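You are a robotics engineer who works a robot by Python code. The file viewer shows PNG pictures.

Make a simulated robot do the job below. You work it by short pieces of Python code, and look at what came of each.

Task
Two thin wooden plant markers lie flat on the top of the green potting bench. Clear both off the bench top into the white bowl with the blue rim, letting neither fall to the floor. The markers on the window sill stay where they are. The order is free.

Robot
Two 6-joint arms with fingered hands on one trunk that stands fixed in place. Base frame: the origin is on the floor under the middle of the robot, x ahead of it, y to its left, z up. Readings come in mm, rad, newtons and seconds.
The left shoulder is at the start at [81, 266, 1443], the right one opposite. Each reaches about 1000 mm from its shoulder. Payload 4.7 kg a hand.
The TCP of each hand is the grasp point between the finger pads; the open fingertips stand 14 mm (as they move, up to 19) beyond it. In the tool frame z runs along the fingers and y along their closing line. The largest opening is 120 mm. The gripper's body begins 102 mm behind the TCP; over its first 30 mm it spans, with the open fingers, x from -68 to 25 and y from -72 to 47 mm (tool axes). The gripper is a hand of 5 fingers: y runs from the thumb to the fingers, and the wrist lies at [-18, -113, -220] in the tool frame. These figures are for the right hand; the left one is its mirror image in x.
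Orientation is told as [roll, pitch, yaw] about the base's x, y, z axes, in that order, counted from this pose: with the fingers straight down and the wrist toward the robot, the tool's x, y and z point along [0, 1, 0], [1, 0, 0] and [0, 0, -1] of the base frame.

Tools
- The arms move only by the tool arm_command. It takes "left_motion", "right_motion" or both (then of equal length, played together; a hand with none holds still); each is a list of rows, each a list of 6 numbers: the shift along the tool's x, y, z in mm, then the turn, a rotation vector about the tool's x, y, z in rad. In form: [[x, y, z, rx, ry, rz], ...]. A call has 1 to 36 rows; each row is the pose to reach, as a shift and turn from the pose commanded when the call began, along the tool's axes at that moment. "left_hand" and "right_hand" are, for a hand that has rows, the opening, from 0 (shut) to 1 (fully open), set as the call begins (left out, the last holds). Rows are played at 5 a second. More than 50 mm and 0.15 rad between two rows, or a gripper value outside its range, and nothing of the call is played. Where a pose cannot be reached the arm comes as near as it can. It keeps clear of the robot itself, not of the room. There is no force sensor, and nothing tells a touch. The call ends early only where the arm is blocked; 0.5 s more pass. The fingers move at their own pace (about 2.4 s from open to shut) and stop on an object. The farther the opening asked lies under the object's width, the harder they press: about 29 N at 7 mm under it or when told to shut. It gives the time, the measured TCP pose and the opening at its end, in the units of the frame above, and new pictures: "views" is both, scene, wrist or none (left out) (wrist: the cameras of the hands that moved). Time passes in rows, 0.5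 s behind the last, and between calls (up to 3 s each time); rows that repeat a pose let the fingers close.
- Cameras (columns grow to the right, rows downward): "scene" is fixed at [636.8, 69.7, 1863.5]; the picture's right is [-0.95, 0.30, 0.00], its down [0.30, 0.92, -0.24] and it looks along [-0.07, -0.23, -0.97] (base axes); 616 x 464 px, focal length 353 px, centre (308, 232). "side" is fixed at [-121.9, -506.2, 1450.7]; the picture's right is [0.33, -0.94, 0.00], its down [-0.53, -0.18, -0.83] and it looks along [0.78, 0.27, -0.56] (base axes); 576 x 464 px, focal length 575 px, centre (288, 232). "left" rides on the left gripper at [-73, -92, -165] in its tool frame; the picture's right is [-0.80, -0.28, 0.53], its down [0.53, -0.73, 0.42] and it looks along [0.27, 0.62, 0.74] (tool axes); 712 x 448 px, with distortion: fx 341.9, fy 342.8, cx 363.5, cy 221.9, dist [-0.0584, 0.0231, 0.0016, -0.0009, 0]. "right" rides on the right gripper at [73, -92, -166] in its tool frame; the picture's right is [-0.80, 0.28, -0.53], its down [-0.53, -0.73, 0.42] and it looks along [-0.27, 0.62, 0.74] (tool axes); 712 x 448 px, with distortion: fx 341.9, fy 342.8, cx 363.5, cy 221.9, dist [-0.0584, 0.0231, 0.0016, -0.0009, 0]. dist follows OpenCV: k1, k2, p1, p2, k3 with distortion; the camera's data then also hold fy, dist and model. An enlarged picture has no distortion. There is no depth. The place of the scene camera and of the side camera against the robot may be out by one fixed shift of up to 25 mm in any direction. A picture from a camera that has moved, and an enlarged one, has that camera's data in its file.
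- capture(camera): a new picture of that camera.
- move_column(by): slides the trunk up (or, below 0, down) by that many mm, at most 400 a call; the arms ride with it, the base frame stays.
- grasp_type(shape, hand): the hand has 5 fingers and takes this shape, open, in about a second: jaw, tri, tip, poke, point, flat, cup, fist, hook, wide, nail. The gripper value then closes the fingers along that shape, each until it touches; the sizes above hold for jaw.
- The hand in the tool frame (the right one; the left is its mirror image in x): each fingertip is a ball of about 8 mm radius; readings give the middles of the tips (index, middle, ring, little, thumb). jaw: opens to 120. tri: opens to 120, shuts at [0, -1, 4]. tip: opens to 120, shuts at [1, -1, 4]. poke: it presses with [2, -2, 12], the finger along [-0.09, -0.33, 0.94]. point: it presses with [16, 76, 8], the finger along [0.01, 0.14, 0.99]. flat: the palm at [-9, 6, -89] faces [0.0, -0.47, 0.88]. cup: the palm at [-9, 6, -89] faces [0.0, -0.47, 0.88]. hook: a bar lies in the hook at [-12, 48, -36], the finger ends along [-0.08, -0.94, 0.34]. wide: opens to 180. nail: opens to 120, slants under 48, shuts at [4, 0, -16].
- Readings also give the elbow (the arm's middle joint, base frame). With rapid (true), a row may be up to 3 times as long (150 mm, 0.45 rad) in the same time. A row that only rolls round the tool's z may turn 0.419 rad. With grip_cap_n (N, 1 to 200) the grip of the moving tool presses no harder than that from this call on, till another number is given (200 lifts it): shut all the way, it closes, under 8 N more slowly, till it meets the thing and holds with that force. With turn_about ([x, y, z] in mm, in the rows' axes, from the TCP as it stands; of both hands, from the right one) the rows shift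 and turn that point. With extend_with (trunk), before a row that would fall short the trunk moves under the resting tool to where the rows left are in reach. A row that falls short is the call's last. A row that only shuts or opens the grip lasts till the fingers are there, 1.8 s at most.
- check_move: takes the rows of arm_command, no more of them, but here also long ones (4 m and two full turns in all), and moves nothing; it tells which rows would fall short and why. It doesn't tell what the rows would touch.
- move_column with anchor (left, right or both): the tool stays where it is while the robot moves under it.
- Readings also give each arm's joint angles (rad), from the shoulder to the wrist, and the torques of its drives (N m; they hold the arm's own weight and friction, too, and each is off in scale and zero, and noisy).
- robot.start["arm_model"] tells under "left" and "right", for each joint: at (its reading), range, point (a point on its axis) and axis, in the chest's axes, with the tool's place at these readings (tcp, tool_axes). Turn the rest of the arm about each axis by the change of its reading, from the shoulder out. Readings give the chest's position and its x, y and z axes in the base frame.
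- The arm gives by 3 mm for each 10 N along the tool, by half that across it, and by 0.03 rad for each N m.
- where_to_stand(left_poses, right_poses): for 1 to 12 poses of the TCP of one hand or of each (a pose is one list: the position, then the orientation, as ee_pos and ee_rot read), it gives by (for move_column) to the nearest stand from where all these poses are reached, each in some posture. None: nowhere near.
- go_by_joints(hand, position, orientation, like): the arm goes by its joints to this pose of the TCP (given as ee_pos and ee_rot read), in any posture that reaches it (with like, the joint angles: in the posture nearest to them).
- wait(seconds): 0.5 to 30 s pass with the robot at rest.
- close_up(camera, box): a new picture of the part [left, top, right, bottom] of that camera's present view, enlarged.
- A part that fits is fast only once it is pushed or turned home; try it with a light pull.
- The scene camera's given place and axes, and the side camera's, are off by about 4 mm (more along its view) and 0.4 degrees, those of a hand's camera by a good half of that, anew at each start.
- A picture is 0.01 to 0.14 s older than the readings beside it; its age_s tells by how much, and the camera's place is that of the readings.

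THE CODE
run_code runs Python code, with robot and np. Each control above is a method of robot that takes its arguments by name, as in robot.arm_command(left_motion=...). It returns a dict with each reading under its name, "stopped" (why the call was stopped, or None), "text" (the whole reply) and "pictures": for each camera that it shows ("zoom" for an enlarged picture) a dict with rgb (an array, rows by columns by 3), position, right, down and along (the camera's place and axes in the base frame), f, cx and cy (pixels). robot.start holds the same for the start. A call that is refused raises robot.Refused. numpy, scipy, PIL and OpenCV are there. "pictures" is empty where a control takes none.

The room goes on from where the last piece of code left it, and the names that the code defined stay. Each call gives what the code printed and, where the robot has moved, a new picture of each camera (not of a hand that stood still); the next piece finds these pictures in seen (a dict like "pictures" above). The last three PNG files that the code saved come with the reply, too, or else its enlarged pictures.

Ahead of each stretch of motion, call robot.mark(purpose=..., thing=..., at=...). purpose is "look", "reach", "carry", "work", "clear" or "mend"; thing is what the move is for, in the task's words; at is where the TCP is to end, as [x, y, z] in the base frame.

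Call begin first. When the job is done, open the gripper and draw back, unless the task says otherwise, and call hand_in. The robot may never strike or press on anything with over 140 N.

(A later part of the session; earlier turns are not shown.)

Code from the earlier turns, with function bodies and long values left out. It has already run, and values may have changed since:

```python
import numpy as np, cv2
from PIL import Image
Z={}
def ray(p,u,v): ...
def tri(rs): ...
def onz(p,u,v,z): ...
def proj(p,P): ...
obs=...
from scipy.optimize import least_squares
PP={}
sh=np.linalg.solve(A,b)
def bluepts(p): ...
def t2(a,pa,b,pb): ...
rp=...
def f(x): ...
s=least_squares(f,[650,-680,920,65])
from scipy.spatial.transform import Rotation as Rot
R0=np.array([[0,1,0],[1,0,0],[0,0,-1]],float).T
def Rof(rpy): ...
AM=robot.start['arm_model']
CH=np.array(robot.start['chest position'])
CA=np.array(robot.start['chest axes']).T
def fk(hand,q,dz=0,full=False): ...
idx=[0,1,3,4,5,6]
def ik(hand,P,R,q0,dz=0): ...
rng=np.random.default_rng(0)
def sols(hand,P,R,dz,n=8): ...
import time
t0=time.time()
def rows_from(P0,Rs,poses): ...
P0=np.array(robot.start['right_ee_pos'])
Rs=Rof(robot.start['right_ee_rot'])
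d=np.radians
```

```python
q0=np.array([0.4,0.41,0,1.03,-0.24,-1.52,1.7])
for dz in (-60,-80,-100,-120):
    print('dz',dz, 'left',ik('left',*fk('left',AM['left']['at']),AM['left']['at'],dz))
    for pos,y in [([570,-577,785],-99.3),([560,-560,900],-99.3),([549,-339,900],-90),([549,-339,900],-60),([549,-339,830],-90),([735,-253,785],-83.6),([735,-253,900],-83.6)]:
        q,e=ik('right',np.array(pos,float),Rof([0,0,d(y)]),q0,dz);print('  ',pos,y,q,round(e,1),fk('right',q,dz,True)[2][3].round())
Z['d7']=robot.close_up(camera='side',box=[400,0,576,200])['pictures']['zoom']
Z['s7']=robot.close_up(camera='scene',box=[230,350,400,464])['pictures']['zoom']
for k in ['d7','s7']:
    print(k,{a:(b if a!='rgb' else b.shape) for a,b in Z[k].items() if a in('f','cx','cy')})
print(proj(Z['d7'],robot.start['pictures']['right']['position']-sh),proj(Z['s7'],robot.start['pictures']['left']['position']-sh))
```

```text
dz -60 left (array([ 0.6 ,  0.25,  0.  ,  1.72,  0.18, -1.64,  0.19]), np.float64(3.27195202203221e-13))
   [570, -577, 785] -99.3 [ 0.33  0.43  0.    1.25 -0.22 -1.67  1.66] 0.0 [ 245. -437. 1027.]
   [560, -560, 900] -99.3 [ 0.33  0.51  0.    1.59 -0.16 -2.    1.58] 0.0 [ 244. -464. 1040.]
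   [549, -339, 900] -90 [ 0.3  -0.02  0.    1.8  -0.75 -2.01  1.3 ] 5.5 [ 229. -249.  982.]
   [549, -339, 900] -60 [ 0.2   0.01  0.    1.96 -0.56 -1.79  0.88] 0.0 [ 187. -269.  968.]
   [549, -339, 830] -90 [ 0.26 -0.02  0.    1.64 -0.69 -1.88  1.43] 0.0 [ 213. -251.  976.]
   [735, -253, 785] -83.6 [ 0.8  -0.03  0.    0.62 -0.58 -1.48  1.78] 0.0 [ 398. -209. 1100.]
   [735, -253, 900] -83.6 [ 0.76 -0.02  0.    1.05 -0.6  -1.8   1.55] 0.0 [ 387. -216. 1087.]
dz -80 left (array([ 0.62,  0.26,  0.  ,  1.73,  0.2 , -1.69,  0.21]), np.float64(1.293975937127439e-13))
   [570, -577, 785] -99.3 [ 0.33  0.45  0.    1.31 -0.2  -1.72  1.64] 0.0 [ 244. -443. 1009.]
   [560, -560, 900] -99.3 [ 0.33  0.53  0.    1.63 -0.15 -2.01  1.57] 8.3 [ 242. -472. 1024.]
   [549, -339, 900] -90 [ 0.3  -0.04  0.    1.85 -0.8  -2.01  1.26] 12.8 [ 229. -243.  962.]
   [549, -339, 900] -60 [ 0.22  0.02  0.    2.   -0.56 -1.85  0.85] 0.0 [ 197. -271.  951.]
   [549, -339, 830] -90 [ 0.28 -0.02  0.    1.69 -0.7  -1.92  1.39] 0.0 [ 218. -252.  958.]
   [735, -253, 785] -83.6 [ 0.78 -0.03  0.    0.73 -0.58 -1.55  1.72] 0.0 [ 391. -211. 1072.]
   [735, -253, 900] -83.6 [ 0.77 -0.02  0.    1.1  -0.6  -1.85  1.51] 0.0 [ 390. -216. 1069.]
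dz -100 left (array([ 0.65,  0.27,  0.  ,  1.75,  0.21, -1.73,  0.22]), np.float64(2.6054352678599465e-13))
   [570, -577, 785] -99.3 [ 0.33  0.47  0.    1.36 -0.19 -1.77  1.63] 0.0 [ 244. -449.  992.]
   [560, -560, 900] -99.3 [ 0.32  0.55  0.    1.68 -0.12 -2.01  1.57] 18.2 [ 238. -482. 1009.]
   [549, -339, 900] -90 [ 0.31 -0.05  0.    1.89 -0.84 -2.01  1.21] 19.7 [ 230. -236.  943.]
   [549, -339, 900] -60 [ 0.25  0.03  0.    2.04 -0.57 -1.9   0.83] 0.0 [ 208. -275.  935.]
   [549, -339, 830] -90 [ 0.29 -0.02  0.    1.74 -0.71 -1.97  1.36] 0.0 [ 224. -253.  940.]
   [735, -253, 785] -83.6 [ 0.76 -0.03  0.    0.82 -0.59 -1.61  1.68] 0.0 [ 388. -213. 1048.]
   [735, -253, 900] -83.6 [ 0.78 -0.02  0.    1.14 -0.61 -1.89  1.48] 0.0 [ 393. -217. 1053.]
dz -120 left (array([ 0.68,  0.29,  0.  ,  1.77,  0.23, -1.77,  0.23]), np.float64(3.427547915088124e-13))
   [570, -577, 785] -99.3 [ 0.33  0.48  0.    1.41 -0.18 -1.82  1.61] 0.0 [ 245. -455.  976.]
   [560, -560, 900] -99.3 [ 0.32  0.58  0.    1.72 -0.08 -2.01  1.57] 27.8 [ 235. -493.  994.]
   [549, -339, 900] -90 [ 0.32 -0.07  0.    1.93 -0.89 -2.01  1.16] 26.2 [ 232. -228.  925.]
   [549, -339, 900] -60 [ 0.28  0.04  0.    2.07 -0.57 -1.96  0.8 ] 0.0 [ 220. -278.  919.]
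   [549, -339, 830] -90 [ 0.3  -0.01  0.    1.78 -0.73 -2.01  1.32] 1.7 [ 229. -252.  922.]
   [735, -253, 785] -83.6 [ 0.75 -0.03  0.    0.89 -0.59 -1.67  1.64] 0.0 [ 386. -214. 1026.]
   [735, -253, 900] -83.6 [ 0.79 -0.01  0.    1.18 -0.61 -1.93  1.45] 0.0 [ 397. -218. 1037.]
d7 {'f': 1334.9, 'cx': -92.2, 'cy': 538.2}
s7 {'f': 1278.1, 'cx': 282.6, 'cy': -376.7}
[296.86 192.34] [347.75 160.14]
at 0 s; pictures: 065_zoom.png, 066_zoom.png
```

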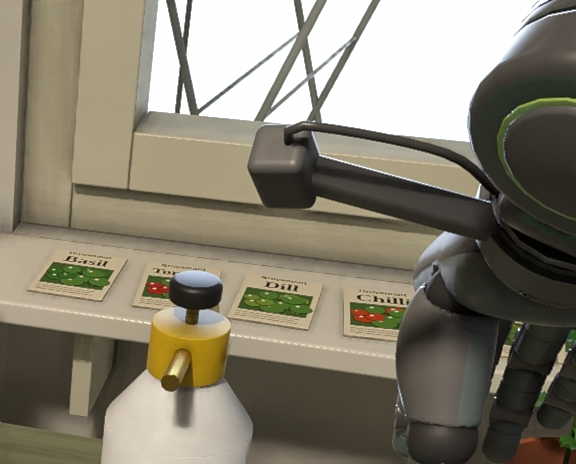

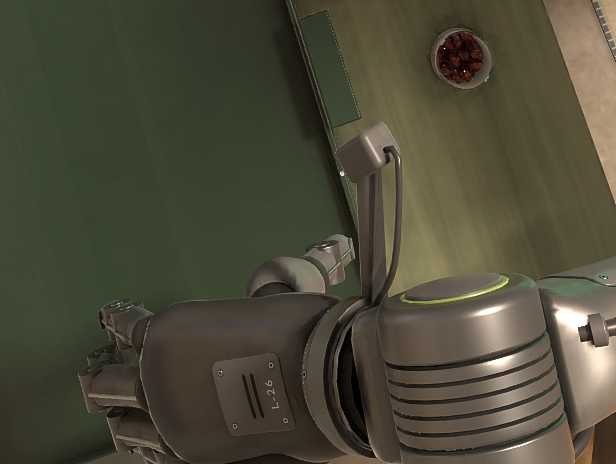

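```python
from scipy.interpolate import CubicSpline, PchipInterpolator
ST={'P':np.array(robot.start['right_ee_pos'],float),'R':Rof(robot.start['right_ee_rot'])}
def show(r):
    for k in ['stopped','clock','right_ee_pos','right_ee_rot','right_finger_gap','right_shape','right_fingertips','right_joint angles','right_joint torques','left_ee_pos','chest position']:
        print(k,r.get(k))
def path(wps,step=35,astep=0.12,ease=True):
    # wps: rows of x,y,z,yaw(deg); smooth curve through them, even pace, eased at the ends
    W=np.array(wps,float)
    seg=np.maximum(np.linalg.norm(np.diff(W[:,:3],axis=0),axis=1)/step,np.abs(np.radians(np.diff(W[:,3])))/astep)
    s=np.r_[0,np.cumsum(seg)];c=PchipInterpolator(s,W,axis=0)
    u=np.linspace(0,s[-1],400);X=c(u)
    ds=np.maximum(np.linalg.norm(np.diff(X[:,:3],axis=0),axis=1)/step,np.abs(np.radians(np.diff(X[:,3])))/astep)
    S=np.r_[0,np.cumsum(ds)]
    n=int(np.ceil(S[-1]+(1.5 if ease else 0)));w=np.ones(n)
    if ease and n>=4: w[0]=.55;w[-1]=.35;w[-2]=.7
    t=np.cumsum(w)/w.sum()*S[-1]
    return c(np.interp(t,S,u))
def poses(X): return [(x[:3],Rof([0,0,d(x[3])])) for x in X]
def sim(X,q,dz=0):
    for x,(P,R) in zip(X,poses(X)):
        q,e=ik('right',P,R,q,dz);print(x.round(1),q,round(e,1),fk('right',q,dz,True)[2][3].round())
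    return q
robot.mark(purpose='reach',thing='Tomato plant marker',at=[572,-577,800])
r=robot.grasp_type(shape='nail',hand='right');show(r)
X=path([[425.7,-546.7,1124.8,0],[480,-545,990,-52],[545,-555,895,-92],[570,-574,850,-99.3]])
sim(X,r['right_joint angles'])
print(robot.check_move(right_motion=rows_from(ST['P'],ST['R'],poses(X)))['text'])
```

```text
stopped None
clock 0.9
right_ee_pos [425.8, -546.4, 1125.2]
right_ee_rot [0.002, 0.001, 0.002]
right_finger_gap 116.0
right_shape nail
right_fingertips [[0.0, 63.9, 4.4], [-10.5, -4.1, -50.1], [-30.1, -8.6, -64.0], [-43.3, -11.1, -66.7], [0.4, -69.7, 2.5]]
right_joint angles [-0.595, 1.831, 0.0, 2.225, 0.661, -0.513, 1.194]
right_joint torques [9.61, 11.33, 0.16, 0.03, -0.46, 0.87, -0.31]
left_ee_pos [729.2, 265.5, 1028.2]
chest position [4.6, -2.5, 1444.7]
[ 428.4 -546.4 1115.    -3.6] [-0.44  1.63  0.    2.23  0.8  -0.73  0.98] 0.0 [  45. -694. 1463.]
[ 433.8 -545.9 1097.3  -10.2] [-0.34  1.44  0.    2.24  0.75 -0.96  0.96] 0.0 [  34. -690. 1386.]
[ 439.8 -545.5 1079.9  -16.8] [-0.26  1.29  0.    2.24  0.68 -1.13  0.98] 0.0 [  34. -677. 1323.]
[ 446.4 -545.3 1062.6  -23.4] [-0.21  1.16  0.    2.23  0.59 -1.28  1.  ] 0.0 [  40. -658. 1270.]
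[ 453.5 -545.1 1045.5  -30. ] [-0.16  1.04  0.    2.21  0.5  -1.41  1.02] 0.0 [  49. -636. 1224.]
[ 461.  -545.  1028.7  -36.6] [-0.11  0.93  0.    2.18  0.4  -1.51  1.04] 0.0 [  61. -610. 1185.]
[ 468.9 -545.  1012.   -43.2] [-0.07  0.84  0.    2.14  0.3  -1.59  1.07] 0.0 [  73. -584. 1153.]
[ 477.1 -545.   995.6  -49.8] [-0.04  0.75  0.    2.09  0.2  -1.65  1.1 ] 0.0 [  87. -559. 1128.]
[ 485.6 -545.1  979.9  -56.3] [-0.    0.68  0.    2.04  0.11 -1.7   1.13] 0.0 [ 102. -535. 1108.]
[ 494.4 -545.7  966.2  -62.9] [ 0.04  0.62  0.    1.98  0.03 -1.74  1.18] 0.0 [ 119. -514. 1094.]
[ 503.7 -546.7  953.2  -69.5] [ 0.08  0.57  0.    1.91 -0.04 -1.77  1.24] 0.0 [ 136. -496. 1085.]
[ 513.8 -548.2  939.8  -76.1] [ 0.12  0.53  0.    1.83 -0.1  -1.8   1.31] 0.0 [ 154. -480. 1079.]
[ 525.1 -550.4  924.6  -82.7] [ 0.16  0.49  0.    1.73 -0.15 -1.81  1.39] 0.0 [ 174. -466. 1075.]
[ 538.5 -553.4  905.1  -89.3] [ 0.21  0.46  0.    1.61 -0.19 -1.81  1.48] 0.0 [ 196. -453. 1075.]
[ 554.5 -560.5  878.6  -95.2] [ 0.27  0.44  0.    1.45 -0.21 -1.76  1.57] 0.0 [ 220. -442. 1078.]
[ 564.9 -569.5  859.5  -98. ] [ 0.31  0.44  0.    1.33 -0.22 -1.71  1.63] 0.0 [ 236. -438. 1083.]
[ 570.  -574.   850.   -99.3] [ 0.33  0.43  0.    1.27 -0.22 -1.68  1.65] 0.0 [ 244. -436. 1086.]
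every row is in reach
right fingertips at the last pose, as now bent (base frame): [[558.0, -637.0, 846.0], [558.0, -568.0, 901.0], [540.0, -560.0, 915.0], [528.0, -555.0, 918.0], [580.0, -505.0, 849.0]]
at 1 s; pictures: scene, right, side
```

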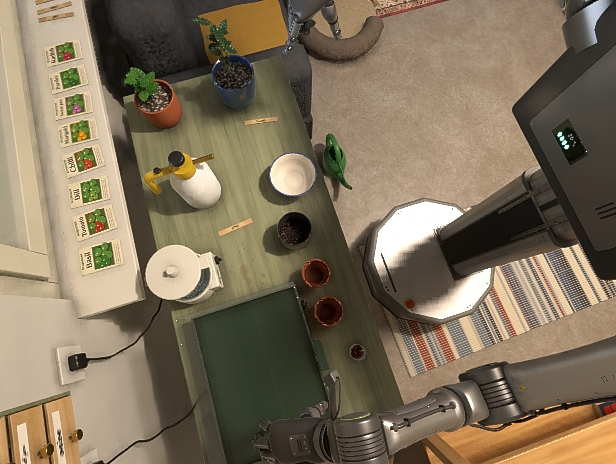

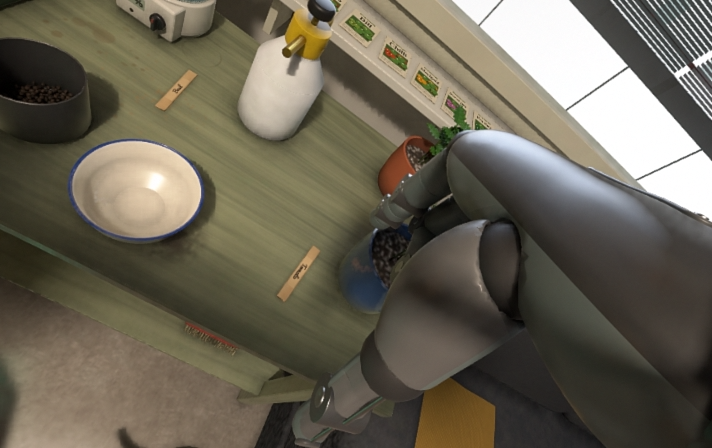

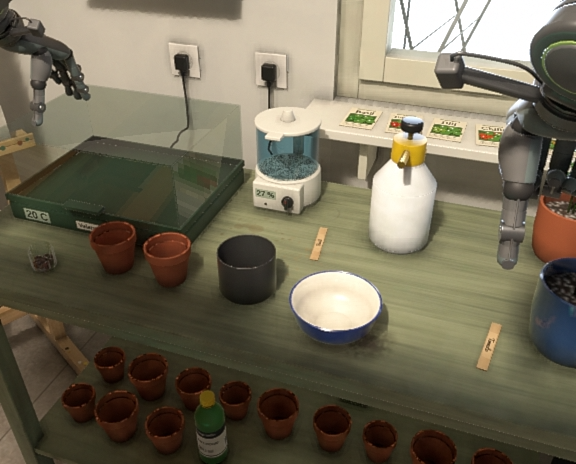

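```python
def go(X,hand=None,**kw):
    ps=poses(X);rows=rows_from(ST['P'],ST['R'],ps)
    if hand is not None: kw['right_hand']=hand
    r=robot.arm_command(right_motion=rows,**kw)
    ST['P'],ST['R']=np.array(ps[-1][0],float),ps[-1][1];ST['x']=np.array(X[-1],float)
    show(r);return r
X=path([[425.7,-546.7,1124.8,0],[480,-545,990,-52],[545,-557,890,-92],[570,-576,830,-99.3]])
r=go(X,hand=25/120)
Z['r4']=robot.close_up(camera='right',box=[230,190,470,400])['pictures']['zoom']
Z['s8']=robot.close_up(camera='scene',box=[215,60,315,140])['pictures']['zoom']
Z['d8']=robot.close_up(camera='side',box=[430,270,560,380])['pictures']['zoom']
```

```text
stopped None
clock 5.0
right_ee_pos [570.1, -576.5, 832.2]
right_ee_rot [-0.003, -0.003, -1.731]
right_finger_gap 25.0
right_shape nail
right_fingertips [[3.0, 21.4, -15.0], [-10.6, -5.7, -56.1], [-29.9, -7.8, -66.1], [-43.4, -10.2, -72.6], [3.5, -21.6, -16.5]]
right_joint angles [0.323, 0.422, 0.0, 1.225, -0.23, -1.632, 1.669]
right_joint torques [23.13, 7.52, 0.21, 7.51, -1.61, 0.09, -0.21]
left_ee_pos [728.9, 265.4, 1028.4]
chest position [6.2, -1.9, 1443.5]
at 5 s; pictures: scene, right, side, 071_zoom.png, 072_zoom.png, 073_zoom.png
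```

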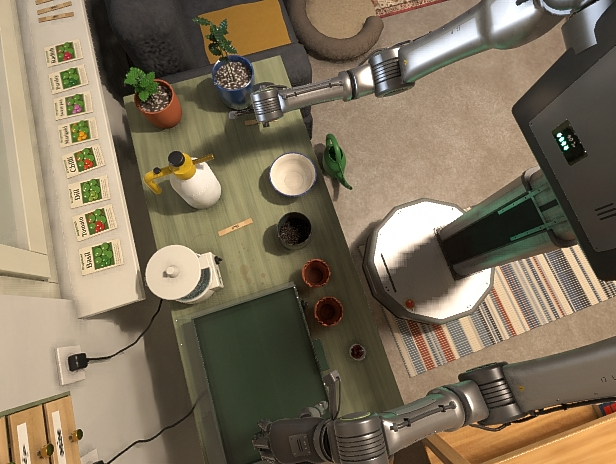

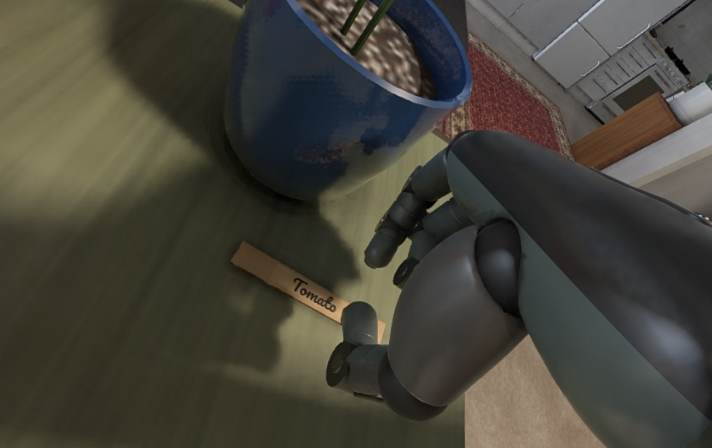

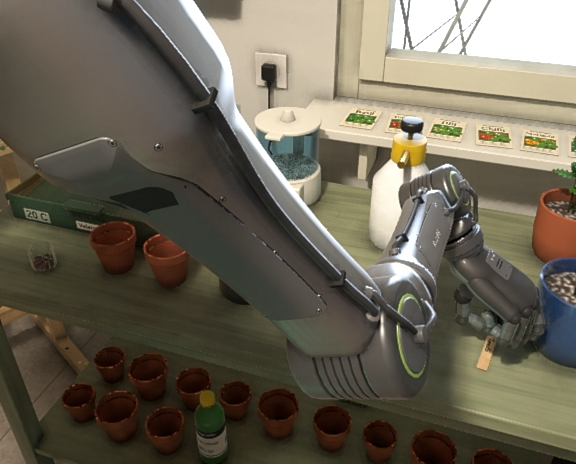

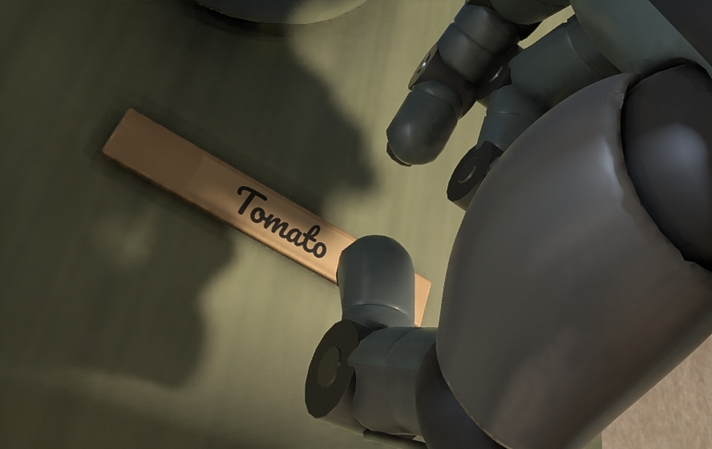

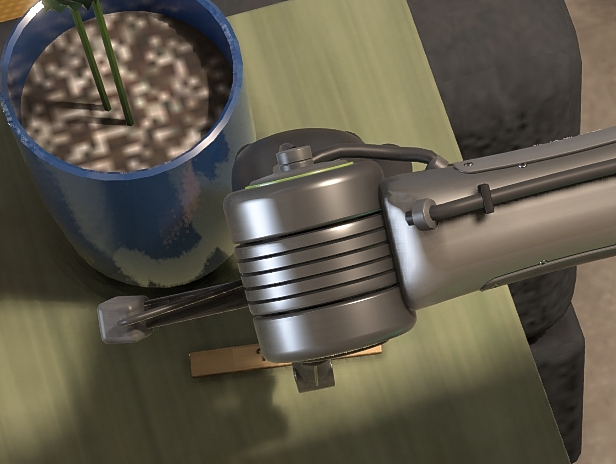

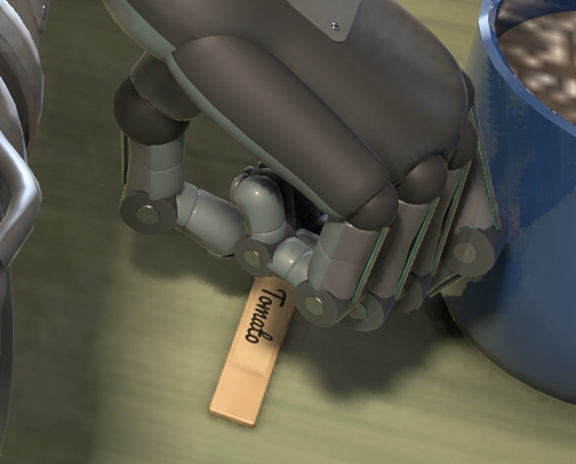

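```python
c4=[(131,108),(103,151),None,(431,281)]
for i,uv in enumerate(c4):
    if uv is None: continue
    print(i,'on z800',onz(Z['r4'],*uv,800.2),'prior',PP['T'][i]+sh,'tri r1+r4',tri([ray(Z['r4'],*uv),ray(Z['r1'],*obs['T']['r1'][i])]))
Pm=np.array(r['right_ee_pos']);Rm=Rof(r['right_ee_rot'])
tips=np.array(r['right_fingertips'])@Rm.T+Pm;print(tips, (tips[0]+tips[4])/2)
im=Z['r4']['rgb'].copy()
for P in list(PP['T']+sh)+[tips[0],tips[4]]:
    u,v=proj(Z['r4'],P);cv2.circle(im,(int(round(u)),int(round(v))),3,(255,0,0),-1)
Image.fromarray(im).resize((1424,898)).save('o.png')
```

```text
0 on z800 [ 638.17 -595.9   800.2 ] prior [ 641.67 -595.89  800.41] tri r1+r4 (array([ 638.64, -594.53,  803.85]), [0.4, 0.4])
1 on z800 [ 640.68 -580.52  800.2 ] prior [ 644.49 -580.98  799.59] tri r1+r4 (array([ 641.09, -579.61,  803.62]), [0.5, 0.5])
3 on z800 [ 528.6  -578.24  800.2 ] prior [ 533.14 -578.31  800.43] tri r1+r4 (array([ 531.25, -576.67,  804.28]), [0.1, 0.1])
[[ 569.7  -598.07  847.26]
 [ 560.74 -569.04  888.31]
 [ 542.05 -563.87  898.37]
 [ 529.13 -559.33  904.9 ]
 [ 577.06 -555.69  848.62]] [ 573.38 -576.88  847.94]
at 5 s; pictures: o.png
```

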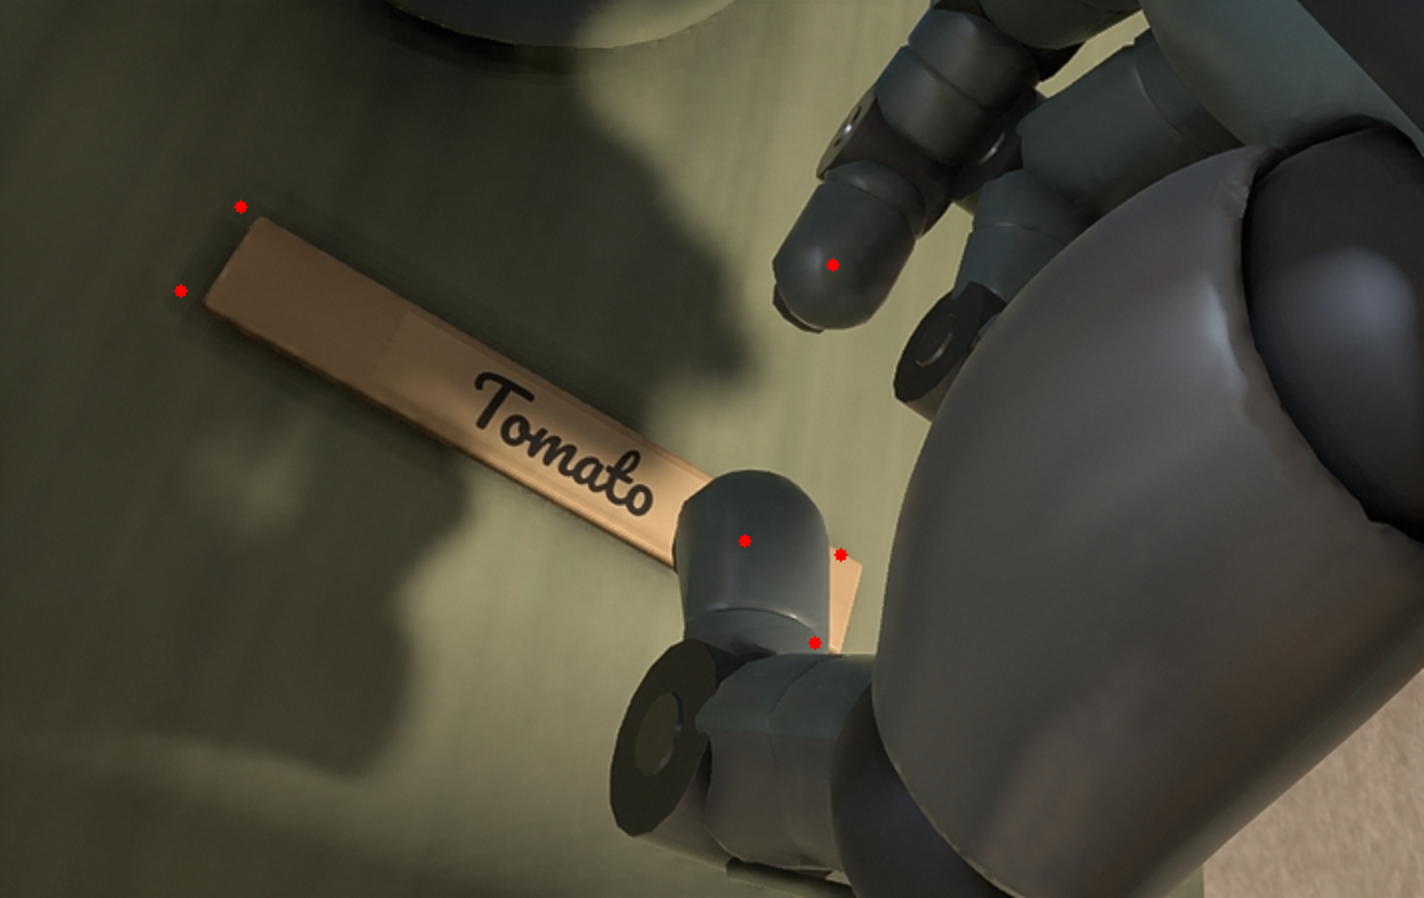

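```python
robot.mark(purpose='reach',thing='Tomato plant marker',at=[570,-576,791])
X=np.array([[570,-576,z,-99.3] for z in (820,808,799,794,791,790)],float)
r=go(X)
Z['r5']=robot.close_up(camera='right',box=[280,200,440,360])['pictures']['zoom']
Z['d9']=robot.close_up(camera='side',box=[445,305,535,380])['pictures']['zoom']
```

```text
stopped None
clock 6.5
right_ee_pos [569.3, -576.8, 793.5]
right_ee_rot [-0.002, -0.005, -1.731]
right_finger_gap 25.1
right_shape nail
right_fingertips [[3.0, 21.4, -15.0], [-10.6, -5.7, -56.1], [-29.9, -7.8, -66.1], [-43.4, -10.2, -72.6], [3.5, -21.6, -16.5]]
right_joint angles [0.337, 0.396, 0.0, 1.093, -0.257, -1.518, 1.707]
right_joint torques [23.3, 6.89, 0.09, 6.79, -1.1, 0.03, -0.23]
left_ee_pos [729.0, 265.4, 1028.4]
chest position [6.1, -1.7, 1443.6]
at 7 s; pictures: scene, right, side, 076_zoom.png, 077_zoom.png
```

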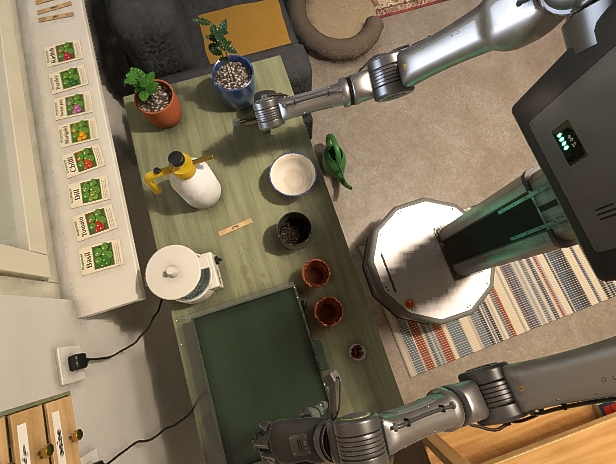

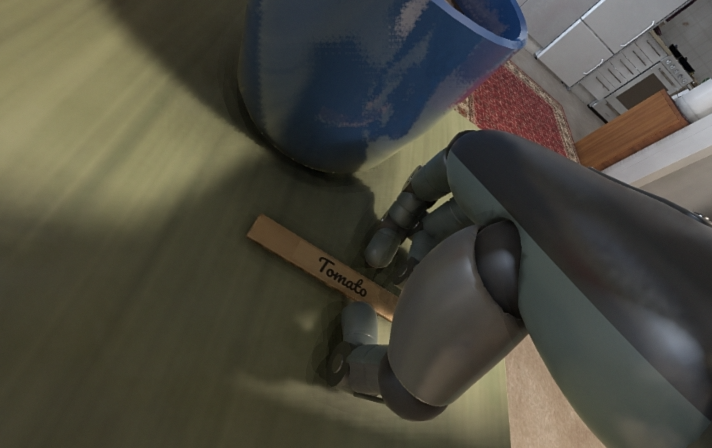

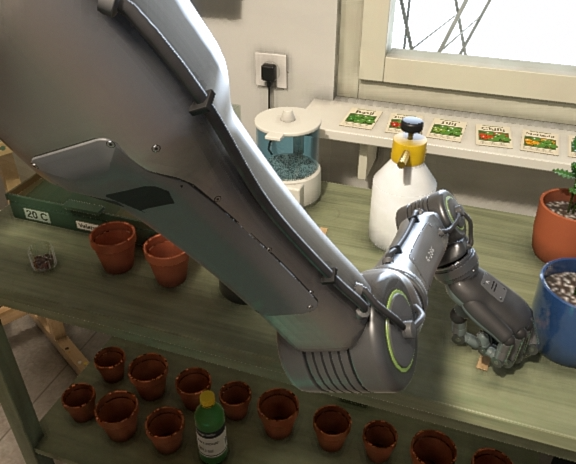

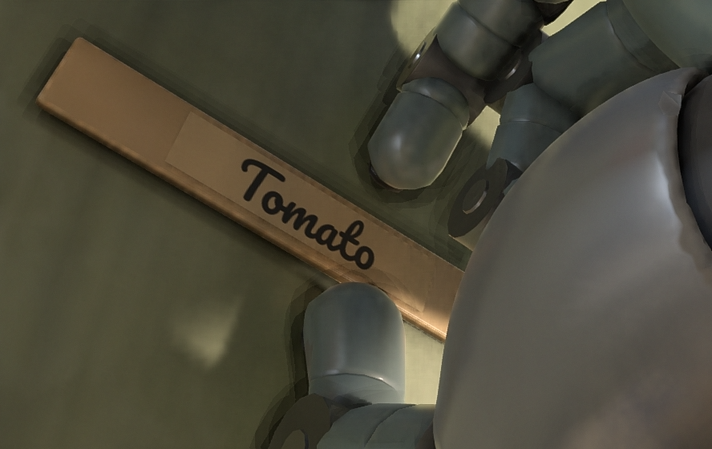

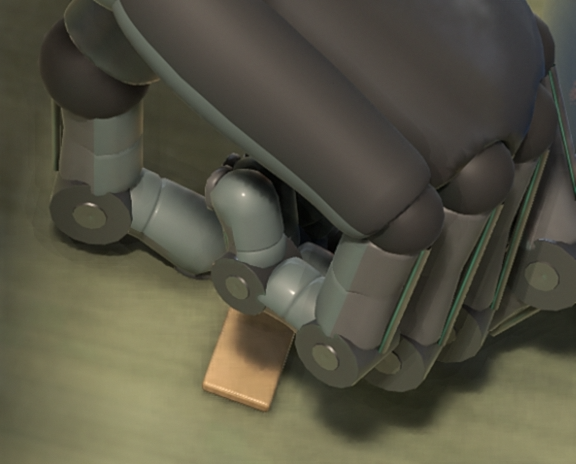

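```python
for a,b in [((131,108),(81,37)),((103,151),(37,100))]:
    print(tri([ray(Z['r4'],*a),ray(Z['r5'],*b)]))
for i,b in [(0,(81,37)),(1,(37,100))]:
    print(tri([ray(Z['r1'],*obs['T']['r1'][i]),ray(Z['r5'],*b)]))
Pm=np.array(r['right_ee_pos']);Rm=Rof(r['right_ee_rot'])
tips=np.array(r['right_fingertips'])@Rm.T+Pm;print(tips, (tips[0]+tips[4])/2)
for z in (800,802,804):
    a=onz(Z['r5'],81,37,z);b=onz(Z['r5'],465,271,z);c=onz(Z['r5'],37,100,z);e=onz(Z['r5'],445,337,z)
    f=lambda p,q:p[1]+(q[1]-p[1])*(572.6-p[0])/(q[0]-p[0])
    print(z,f(a,b),f(c,e),np.linalg.norm(a-c))
Z['r6']=robot.close_up(camera='right',box=[335,235,410,320])['pictures']['zoom']
Z['d10']=robot.close_up(camera='side',box=[450,325,505,372])['pictures']['zoom']
```

```text
(array([ 639.64, -591.11,  809.88]), [0.5, 0.5])
(array([ 641.98, -577.74,  806.96]), [0.7, 0.7])
(array([ 639.35, -595.22,  803.24]), [0.1, 0.1])
(array([ 642.26, -580.41,  802.11]), [0.0, 0.0])
[[ 568.89 -598.34  808.6 ]
 [ 559.9  -569.22  849.59]
 [ 541.21 -564.02  859.62]
 [ 528.28 -559.47  866.13]
 [ 576.25 -555.96  809.88]] [ 572.57 -577.15  809.24]
800 -586.7352585418314 -570.388454262835 16.16840268617256
802 -585.4477577838488 -569.30611071429 15.965791123689154
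804 -584.1602570258661 -568.2237671657449 15.763179561205863
at 7 s; pictures: 079_zoom.png, 080_zoom.png
```

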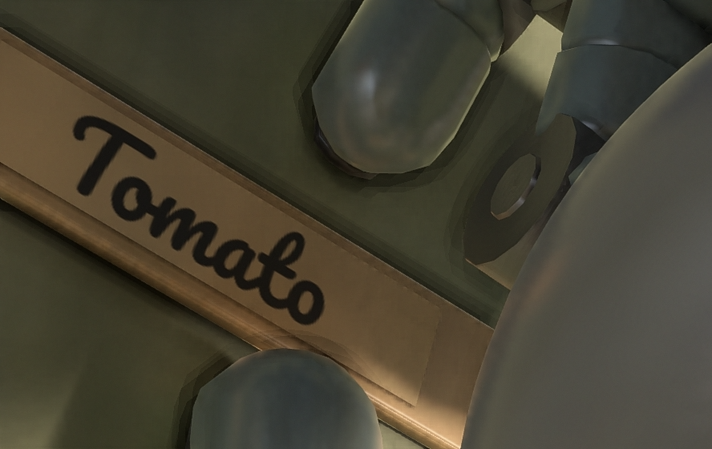

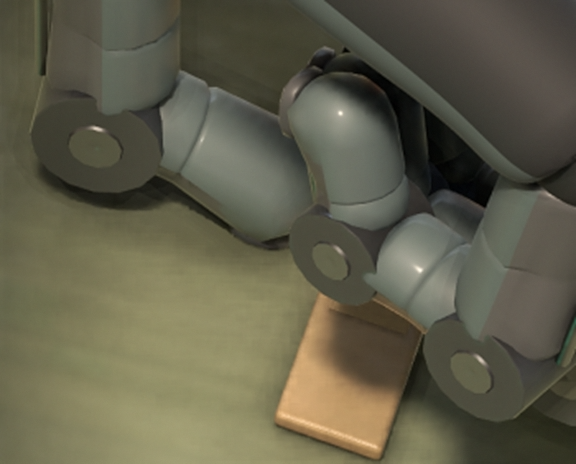

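```python
r=go(np.array([[570,-576,788,-99.3]],float))
z=r['right_ee_pos'][2]
if z>792.2:
    r=go(np.array([[570,-576,788,-99.3]],float),hand=0.0,grip_cap_n=5)
Z['r7']=robot.close_up(camera='right',box=[280,200,440,360])['pictures']['zoom']
Z['d11']=robot.close_up(camera='side',box=[450,325,505,372])['pictures']['zoom']
```

```text
stopped None
clock 7.0
right_ee_pos [569.4, -576.8, 793.0]
right_ee_rot [0.003, -0.007, -1.73]
right_finger_gap 25.7
right_shape nail
right_fingertips [[3.0, 21.4, -15.0], [-10.6, -5.7, -56.1], [-29.9, -7.8, -66.1], [-43.4, -10.2, -72.6], [3.5, -21.6, -16.5]]
right_joint angles [0.337, 0.394, 0.0, 1.087, -0.258, -1.515, 1.709]
right_joint torques [22.09, 6.32, 0.47, 6.54, -0.43, 0.29, -0.26]
left_ee_pos [728.7, 265.6, 1028.4]
chest position [5.0, -1.1, 1444.2]
stopped None
clock 7.9
right_ee_pos [568.8, -575.9, 792.4]
right_ee_rot [0.003, -0.007, -1.73]
right_finger_gap 15.0
right_shape nail
right_fingertips [[4.5, 14.3, -14.8], [-10.6, -5.7, -56.1], [-29.9, -7.8, -66.1], [-43.4, -10.2, -72.6], [2.5, -15.8, -17.2]]
right_joint angles [0.339, 0.394, 0.0, 1.087, -0.258, -1.513, 1.709]
right_joint torques [20.52, 6.31, 0.21, 6.33, -0.11, -0.01, -0.34]
left_ee_pos [729.0, 265.8, 1028.3]
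chest position [5.3, -1.0, 1444.1]
at 8 s; pictures: scene, right, side, 083_zoom.png, 084_zoom.png
```

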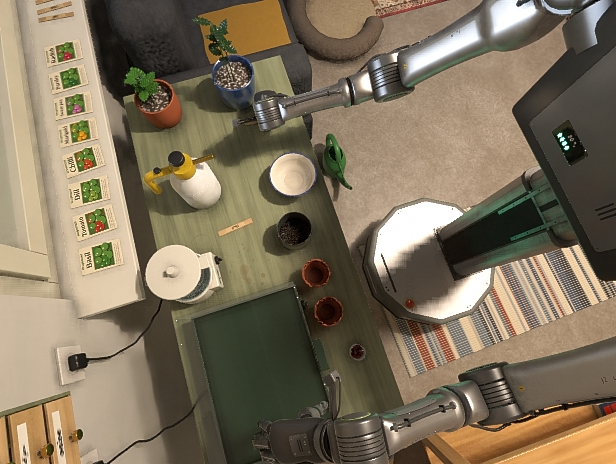

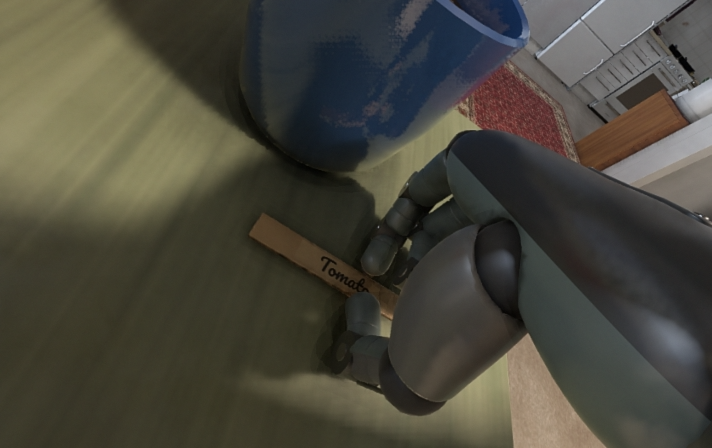

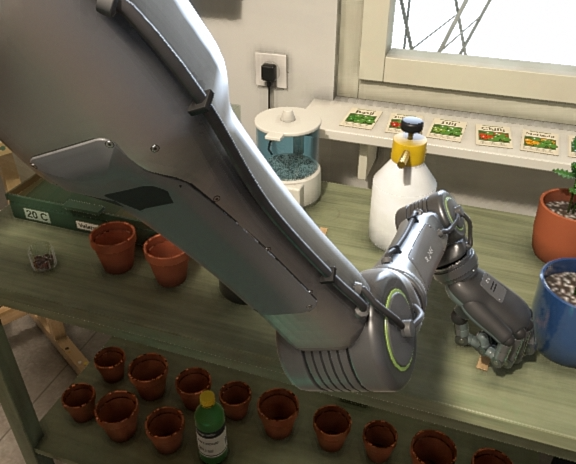

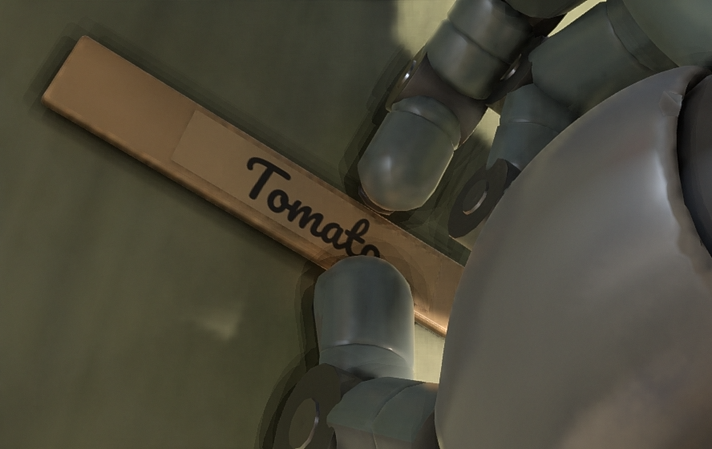

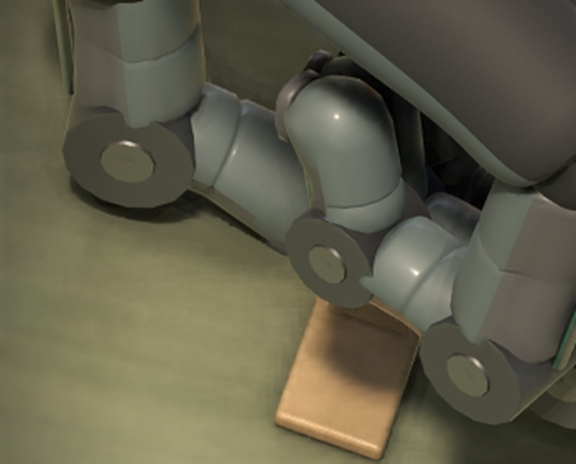

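```python
robot.mark(purpose='carry',thing='Tomato plant marker',at=[570,-576,828])
r=go(np.array([[570,-576,z,-99.3] for z in (796,804,812,820,828)],float))
Z['r8']=robot.close_up(camera='right',box=[230,190,470,400])['pictures']['zoom']
Z['d12']=robot.close_up(camera='side',box=[440,295,535,380])['pictures']['zoom']
```

```text
stopped None
clock 9.3
right_ee_pos [569.1, -575.5, 828.9]
right_ee_rot [0.001, -0.004, -1.731]
right_finger_gap 9.6
right_shape nail
right_fingertips [[3.7, 13.2, -15.1], [-9.9, -4.2, -67.0], [-29.3, -7.6, -75.5], [-42.6, -8.1, -81.7], [2.8, -16.3, -16.3]]
right_joint angles [0.319, 0.419, 0.0, 1.225, -0.234, -1.627, 1.672]
right_joint torques [23.71, 8.17, 0.3, 7.8, -1.35, -0.14, -0.29]
left_ee_pos [729.0, 265.2, 1028.5]
chest position [5.0, -1.2, 1443.7]
at 9 s; pictures: scene, right, side, 087_zoom.png, 088_zoom.png
```

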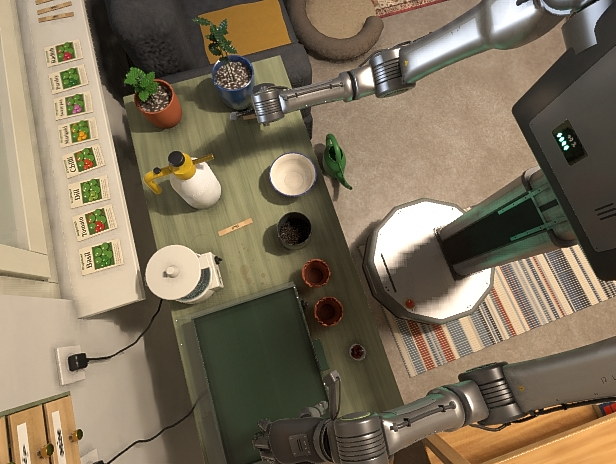

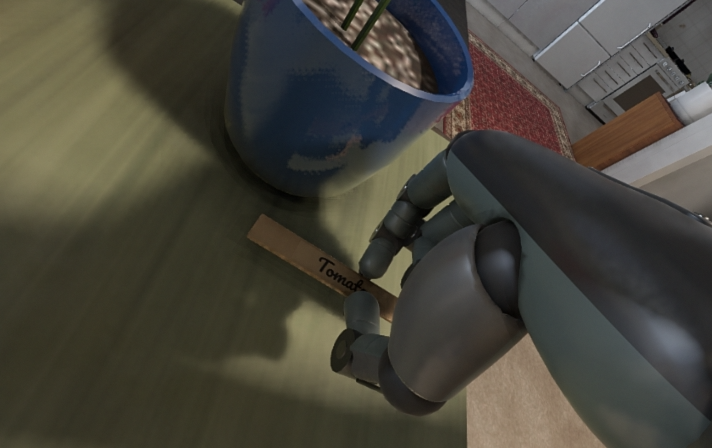

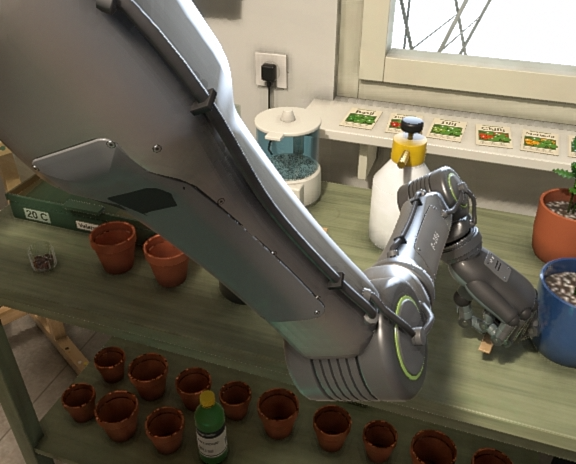

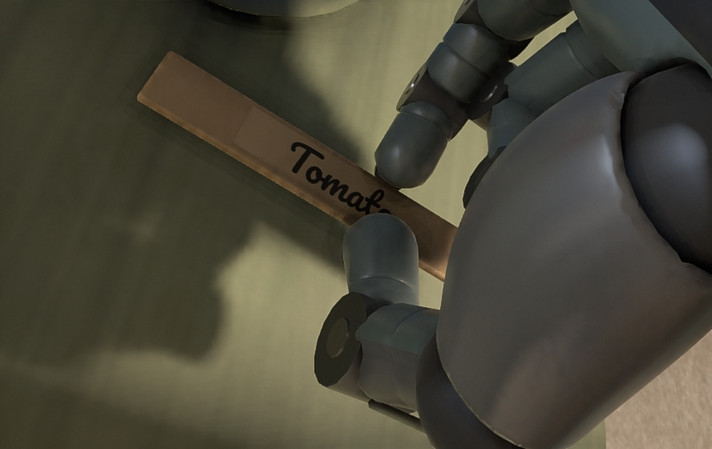

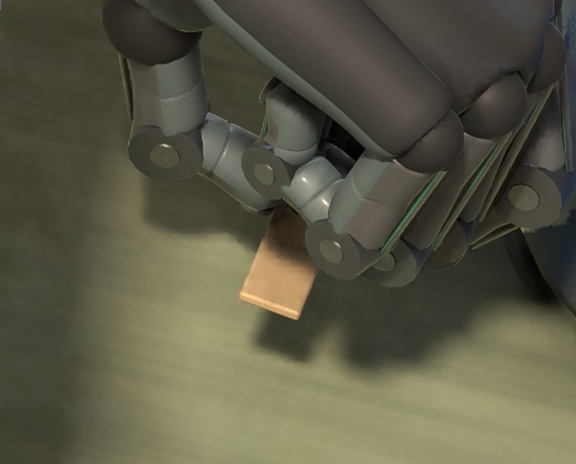

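```python
Pm=np.array(r['right_ee_pos']);Rm=Rof(r['right_ee_rot'])
def toolpt(p,uv,x,s):
    o,dd=ray(p,*uv);o=Rm.T@(o+s-Pm);dd=Rm.T@dd;return o+dd*(x-o[0])/dd[0]
sh2=sh+np.array([-1,0.5,2.3])
for n,uv,x in [('little PIP',(333,247),-57),('little DIP',(265,173),-53),('ring PIP',(385,262),-40),('mid PIP',(440,245),-21),('index PIP',(523,197),-4),('thumb IP',(163,155),-10),('marker end',(270,303),-37)]:
    print(n,toolpt(Z['d12'],uv,x,sh2))
for uv in [(171,51),(137,98)]:
    o,dd=ray(Z['r8'],*uv);o=Rm.T@(o-Pm);dd=Rm.T@dd;print('far corner',o+dd*(-10-o[2])/dd[2])
# bowl: inner floor circle, and outer silhouette in side view
fl={'s3':[(232,290),(290,232),(300,349),(250,248),(255,335)],'r3':[(273,295),(365,226),(460,290),(370,360),(300,243),(435,245)]}
def f(x):
    return [np.hypot(*((onz(Z[k],u,v,x[2]-(0 if k[0]=='r' else sh[2]))+(0 if k[0]=='r' else sh))[:2]-x[:2]))-x[3] for k in fl for u,v in fl[k]]
s=least_squares(f,[549,-339,805,30]);print('floor',s.x,s.fun)
im=Z['d3']['rgb'].copy()
for rr,zz in [(72.5,858),(68,840),(62,825),(52,812),(36,800)]:
    for a in np.linspace(0,2*np.pi,120):
        u,v=proj(Z['d3'],np.array([549.4+rr*np.cos(a),-339.2+rr*np.sin(a),zz])-sh);cv2.circle(im,(int(round(u)),int(round(v))),1,(255,0,0),-1)
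Image.fromarray(im).resize((1152,928)).save('o.png')
```

```text
little PIP [-57.     9.38 -54.41]
little DIP [-53.   -10.79 -67.45]
ring PIP [-40.    21.74 -40.01]
mid PIP [-21.    33.07 -34.77]
index PIP [ -4.    48.89 -44.62]
thumb IP [-10.   -40.26 -25.34]
marker end [-37.    -2.69 -10.83]
far corner [ 69.64   6.43 -10.  ]
far corner [ 70.33  -9.26 -10.  ]
floor [ 549.24 -339.06  807.39   29.1 ] [ 0.2  -1.34 -0.76  0.16 -0.44  0.94 -0.79  0.45  0.16  0.26  1.15]
at 9 s; pictures: o.png
```

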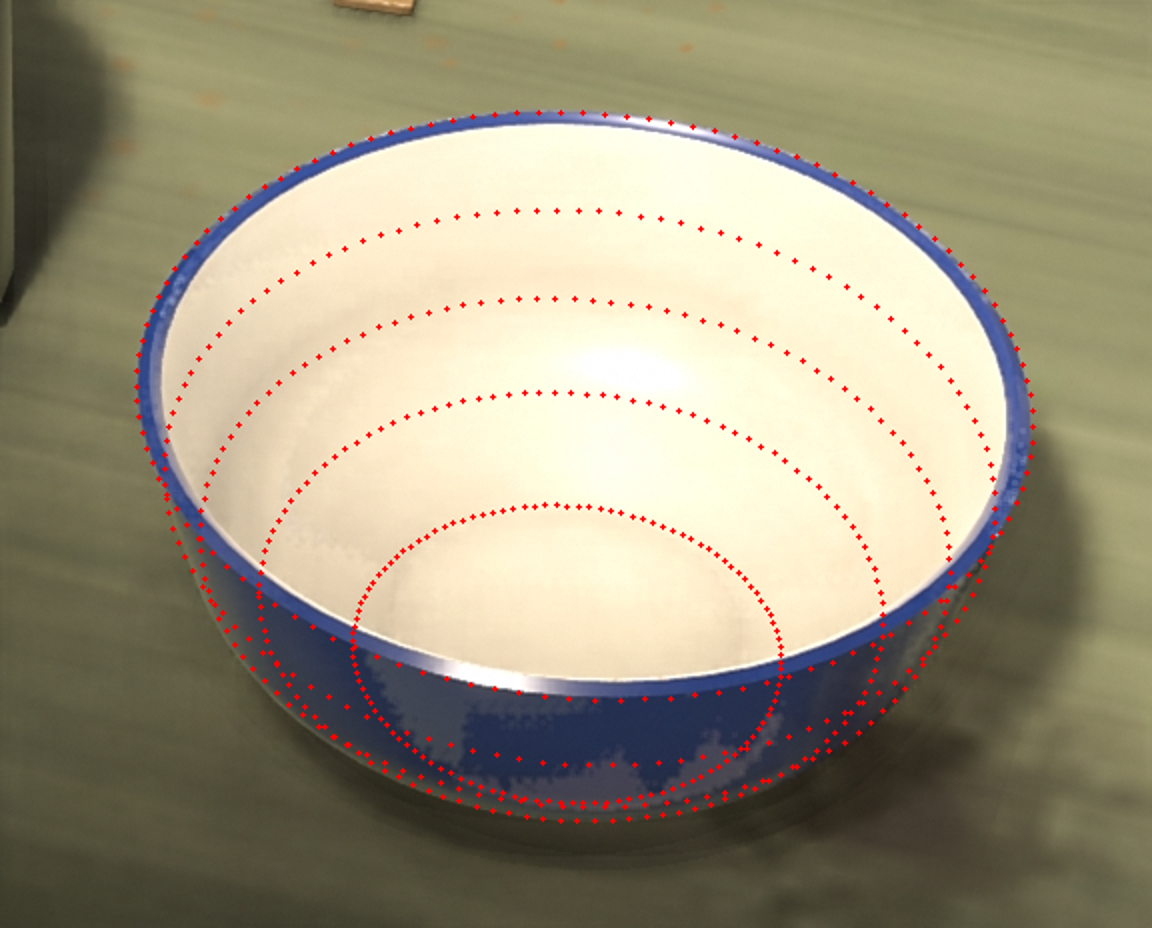

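```python
def Rx(x): return Rof([0,0,d(x[3])])@Rot.from_rotvec([0,d(x[4]) if len(x)>4 else 0,0]).as_matrix()
def poses(X): return [(x[:3],Rx(x)) for x in X]
BOWL=np.array([548.5,-338.8])
mk=np.array([15.5,-1.4,-10])
fin=np.array([0,0,0,-90,-11.]);fin[:3]=np.r_[BOWL,840]-Rx(fin)@mk;print(fin)
for n,p in [('far',(70,-1,-9)),('near',(-40,-1,-9)),('little',(-60,9,-38)),('ring',(-42,24,-26)),('mid',(-21,42,-32)),('index',(-4,64,-44)),('thumb',(-10,-56,-25))]:
    P=fin[:3]+Rx(fin)@np.array(p);print(n,round(np.hypot(*(P[:2]-BOWL)),1),round(P[2],1))
X=path([[570,-576,828,-99.3,0],[563,-545,865,-98,-1],[545,-440,892,-94,-6],[fin[0]+1,fin[1]-14,882,-90.5,-10.5],[fin[0],fin[1],858,-90,-11],fin],step=24)
sim(X,r['right_joint angles'])
ck=robot.check_move(right_motion=rows_from(ST['P'],ST['R'],poses(X)))['text'];print(ck)
if ck.startswith('every row'):
    robot.mark(purpose='carry',thing='Tomato plant marker',at=[float(v) for v in fin[:3].round()])
    r=go(X)
    Z['r9']=robot.close_up(camera='right',box=[180,140,500,440])['pictures']['zoom']
```

```text
[ 531.38 -340.2   833.14  -90.    -11.  ]
far 53.3 828.6
near 54.7 849.6
little 69.6 881.9
ring 59.1 866.7
mid 53.7 868.6
index 66.6 877.1
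thumb 58.9 859.6
[ 568.4 -569.7  838.3  -99.    -0.2] [ 0.33  0.42  0.    1.25 -0.23 -1.66  1.66] 0.0 [ 243. -431. 1083.]
[ 565.4 -556.5  855.8  -98.5   -0.6] [ 0.32  0.41  0.    1.33 -0.24 -1.73  1.63] 0.0 [ 239. -428. 1080.]
[ 561.7 -538.7  868.2  -97.7   -1.2] [ 0.31  0.39  0.    1.39 -0.26 -1.79  1.61] 0.0 [ 237. -420. 1076.]
[ 558.  -518.5  876.7  -97.    -2.1] [ 0.3   0.36  0.    1.45 -0.29 -1.84  1.58] 0.0 [ 236. -409. 1070.]
[ 554.4 -497.7  883.4  -96.2   -3.1] [ 0.3   0.33  0.    1.49 -0.33 -1.89  1.55] 0.0 [ 236. -395. 1065.]
[ 550.8 -476.4  888.3  -95.4   -4.2] [ 0.31  0.29  0.    1.52 -0.37 -1.93  1.51] 0.0 [ 236. -379. 1061.]
[ 547.3 -454.7  891.3  -94.6   -5.3] [ 0.31  0.24  0.    1.54 -0.42 -1.96  1.48] 0.0 [ 237. -362. 1056.]
[ 543.9 -432.9  891.9  -93.7   -6.4] [ 0.31  0.2   0.    1.56 -0.47 -1.98  1.45] 0.0 [ 237. -343. 1052.]
[ 540.4 -411.   891.   -92.8   -7.5] [ 0.31  0.15  0.    1.57 -0.52 -1.99  1.42] 0.0 [ 237. -323. 1049.]
[ 536.9 -389.2  889.1  -91.9   -8.7] [ 0.31  0.11  0.    1.57 -0.57 -2.    1.39] 0.0 [ 236. -303. 1046.]
[ 533.9 -367.5  885.7  -91.    -9.9] [ 0.31  0.06  0.    1.56 -0.62 -2.    1.37] 0.0 [ 236. -282. 1045.]
[ 531.9 -348.   876.7  -90.3  -10.7] [ 0.31  0.01  0.    1.53 -0.66 -1.99  1.37] 0.0 [ 234. -264. 1044.]
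[ 531.4 -340.2  856.4  -90.   -11. ] [ 0.31 -0.    0.    1.48 -0.67 -1.94  1.4 ] 0.0 [ 231. -257. 1043.]
[ 531.4 -340.2  840.9  -90.   -11. ] [ 0.31 -0.    0.    1.43 -0.66 -1.9   1.43] 0.0 [ 230. -256. 1042.]
[ 531.4 -340.2  833.1  -90.   -11. ] [ 0.3  -0.01  0.    1.41 -0.65 -1.88  1.45] 0.0 [ 230. -256. 1042.]
every row is in reach
right fingertips at the last pose, as now bent (base frame): [[537.0, -353.0, 848.0], [533.0, -335.0, 901.0], [516.0, -332.0, 913.0], [504.0, -331.0, 922.0], [536.0, -324.0, 849.0]]
stopped None
clock 12.8
right_ee_pos [532.1, -339.7, 833.2]
right_ee_rot [-0.189, -0.001, -1.576]
right_finger_gap 9.5
right_shape nail
right_fingertips [[4.1, 13.2, -14.1], [-9.9, -4.2, -67.0], [-28.9, -7.1, -75.9], [-44.3, -7.8, -83.9], [2.8, -16.3, -16.3]]
right_joint angles [0.297, -0.005, 0.0, 1.419, -0.658, -1.881, 1.452]
right_joint torques [21.96, -0.11, 0.37, 7.98, -1.3, 0.29, -0.14]
left_ee_pos [729.0, 266.4, 1028.4]
chest position [5.3, -0.1, 1443.0]
at 13 s; pictures: scene, right, side, 092_zoom.png
```

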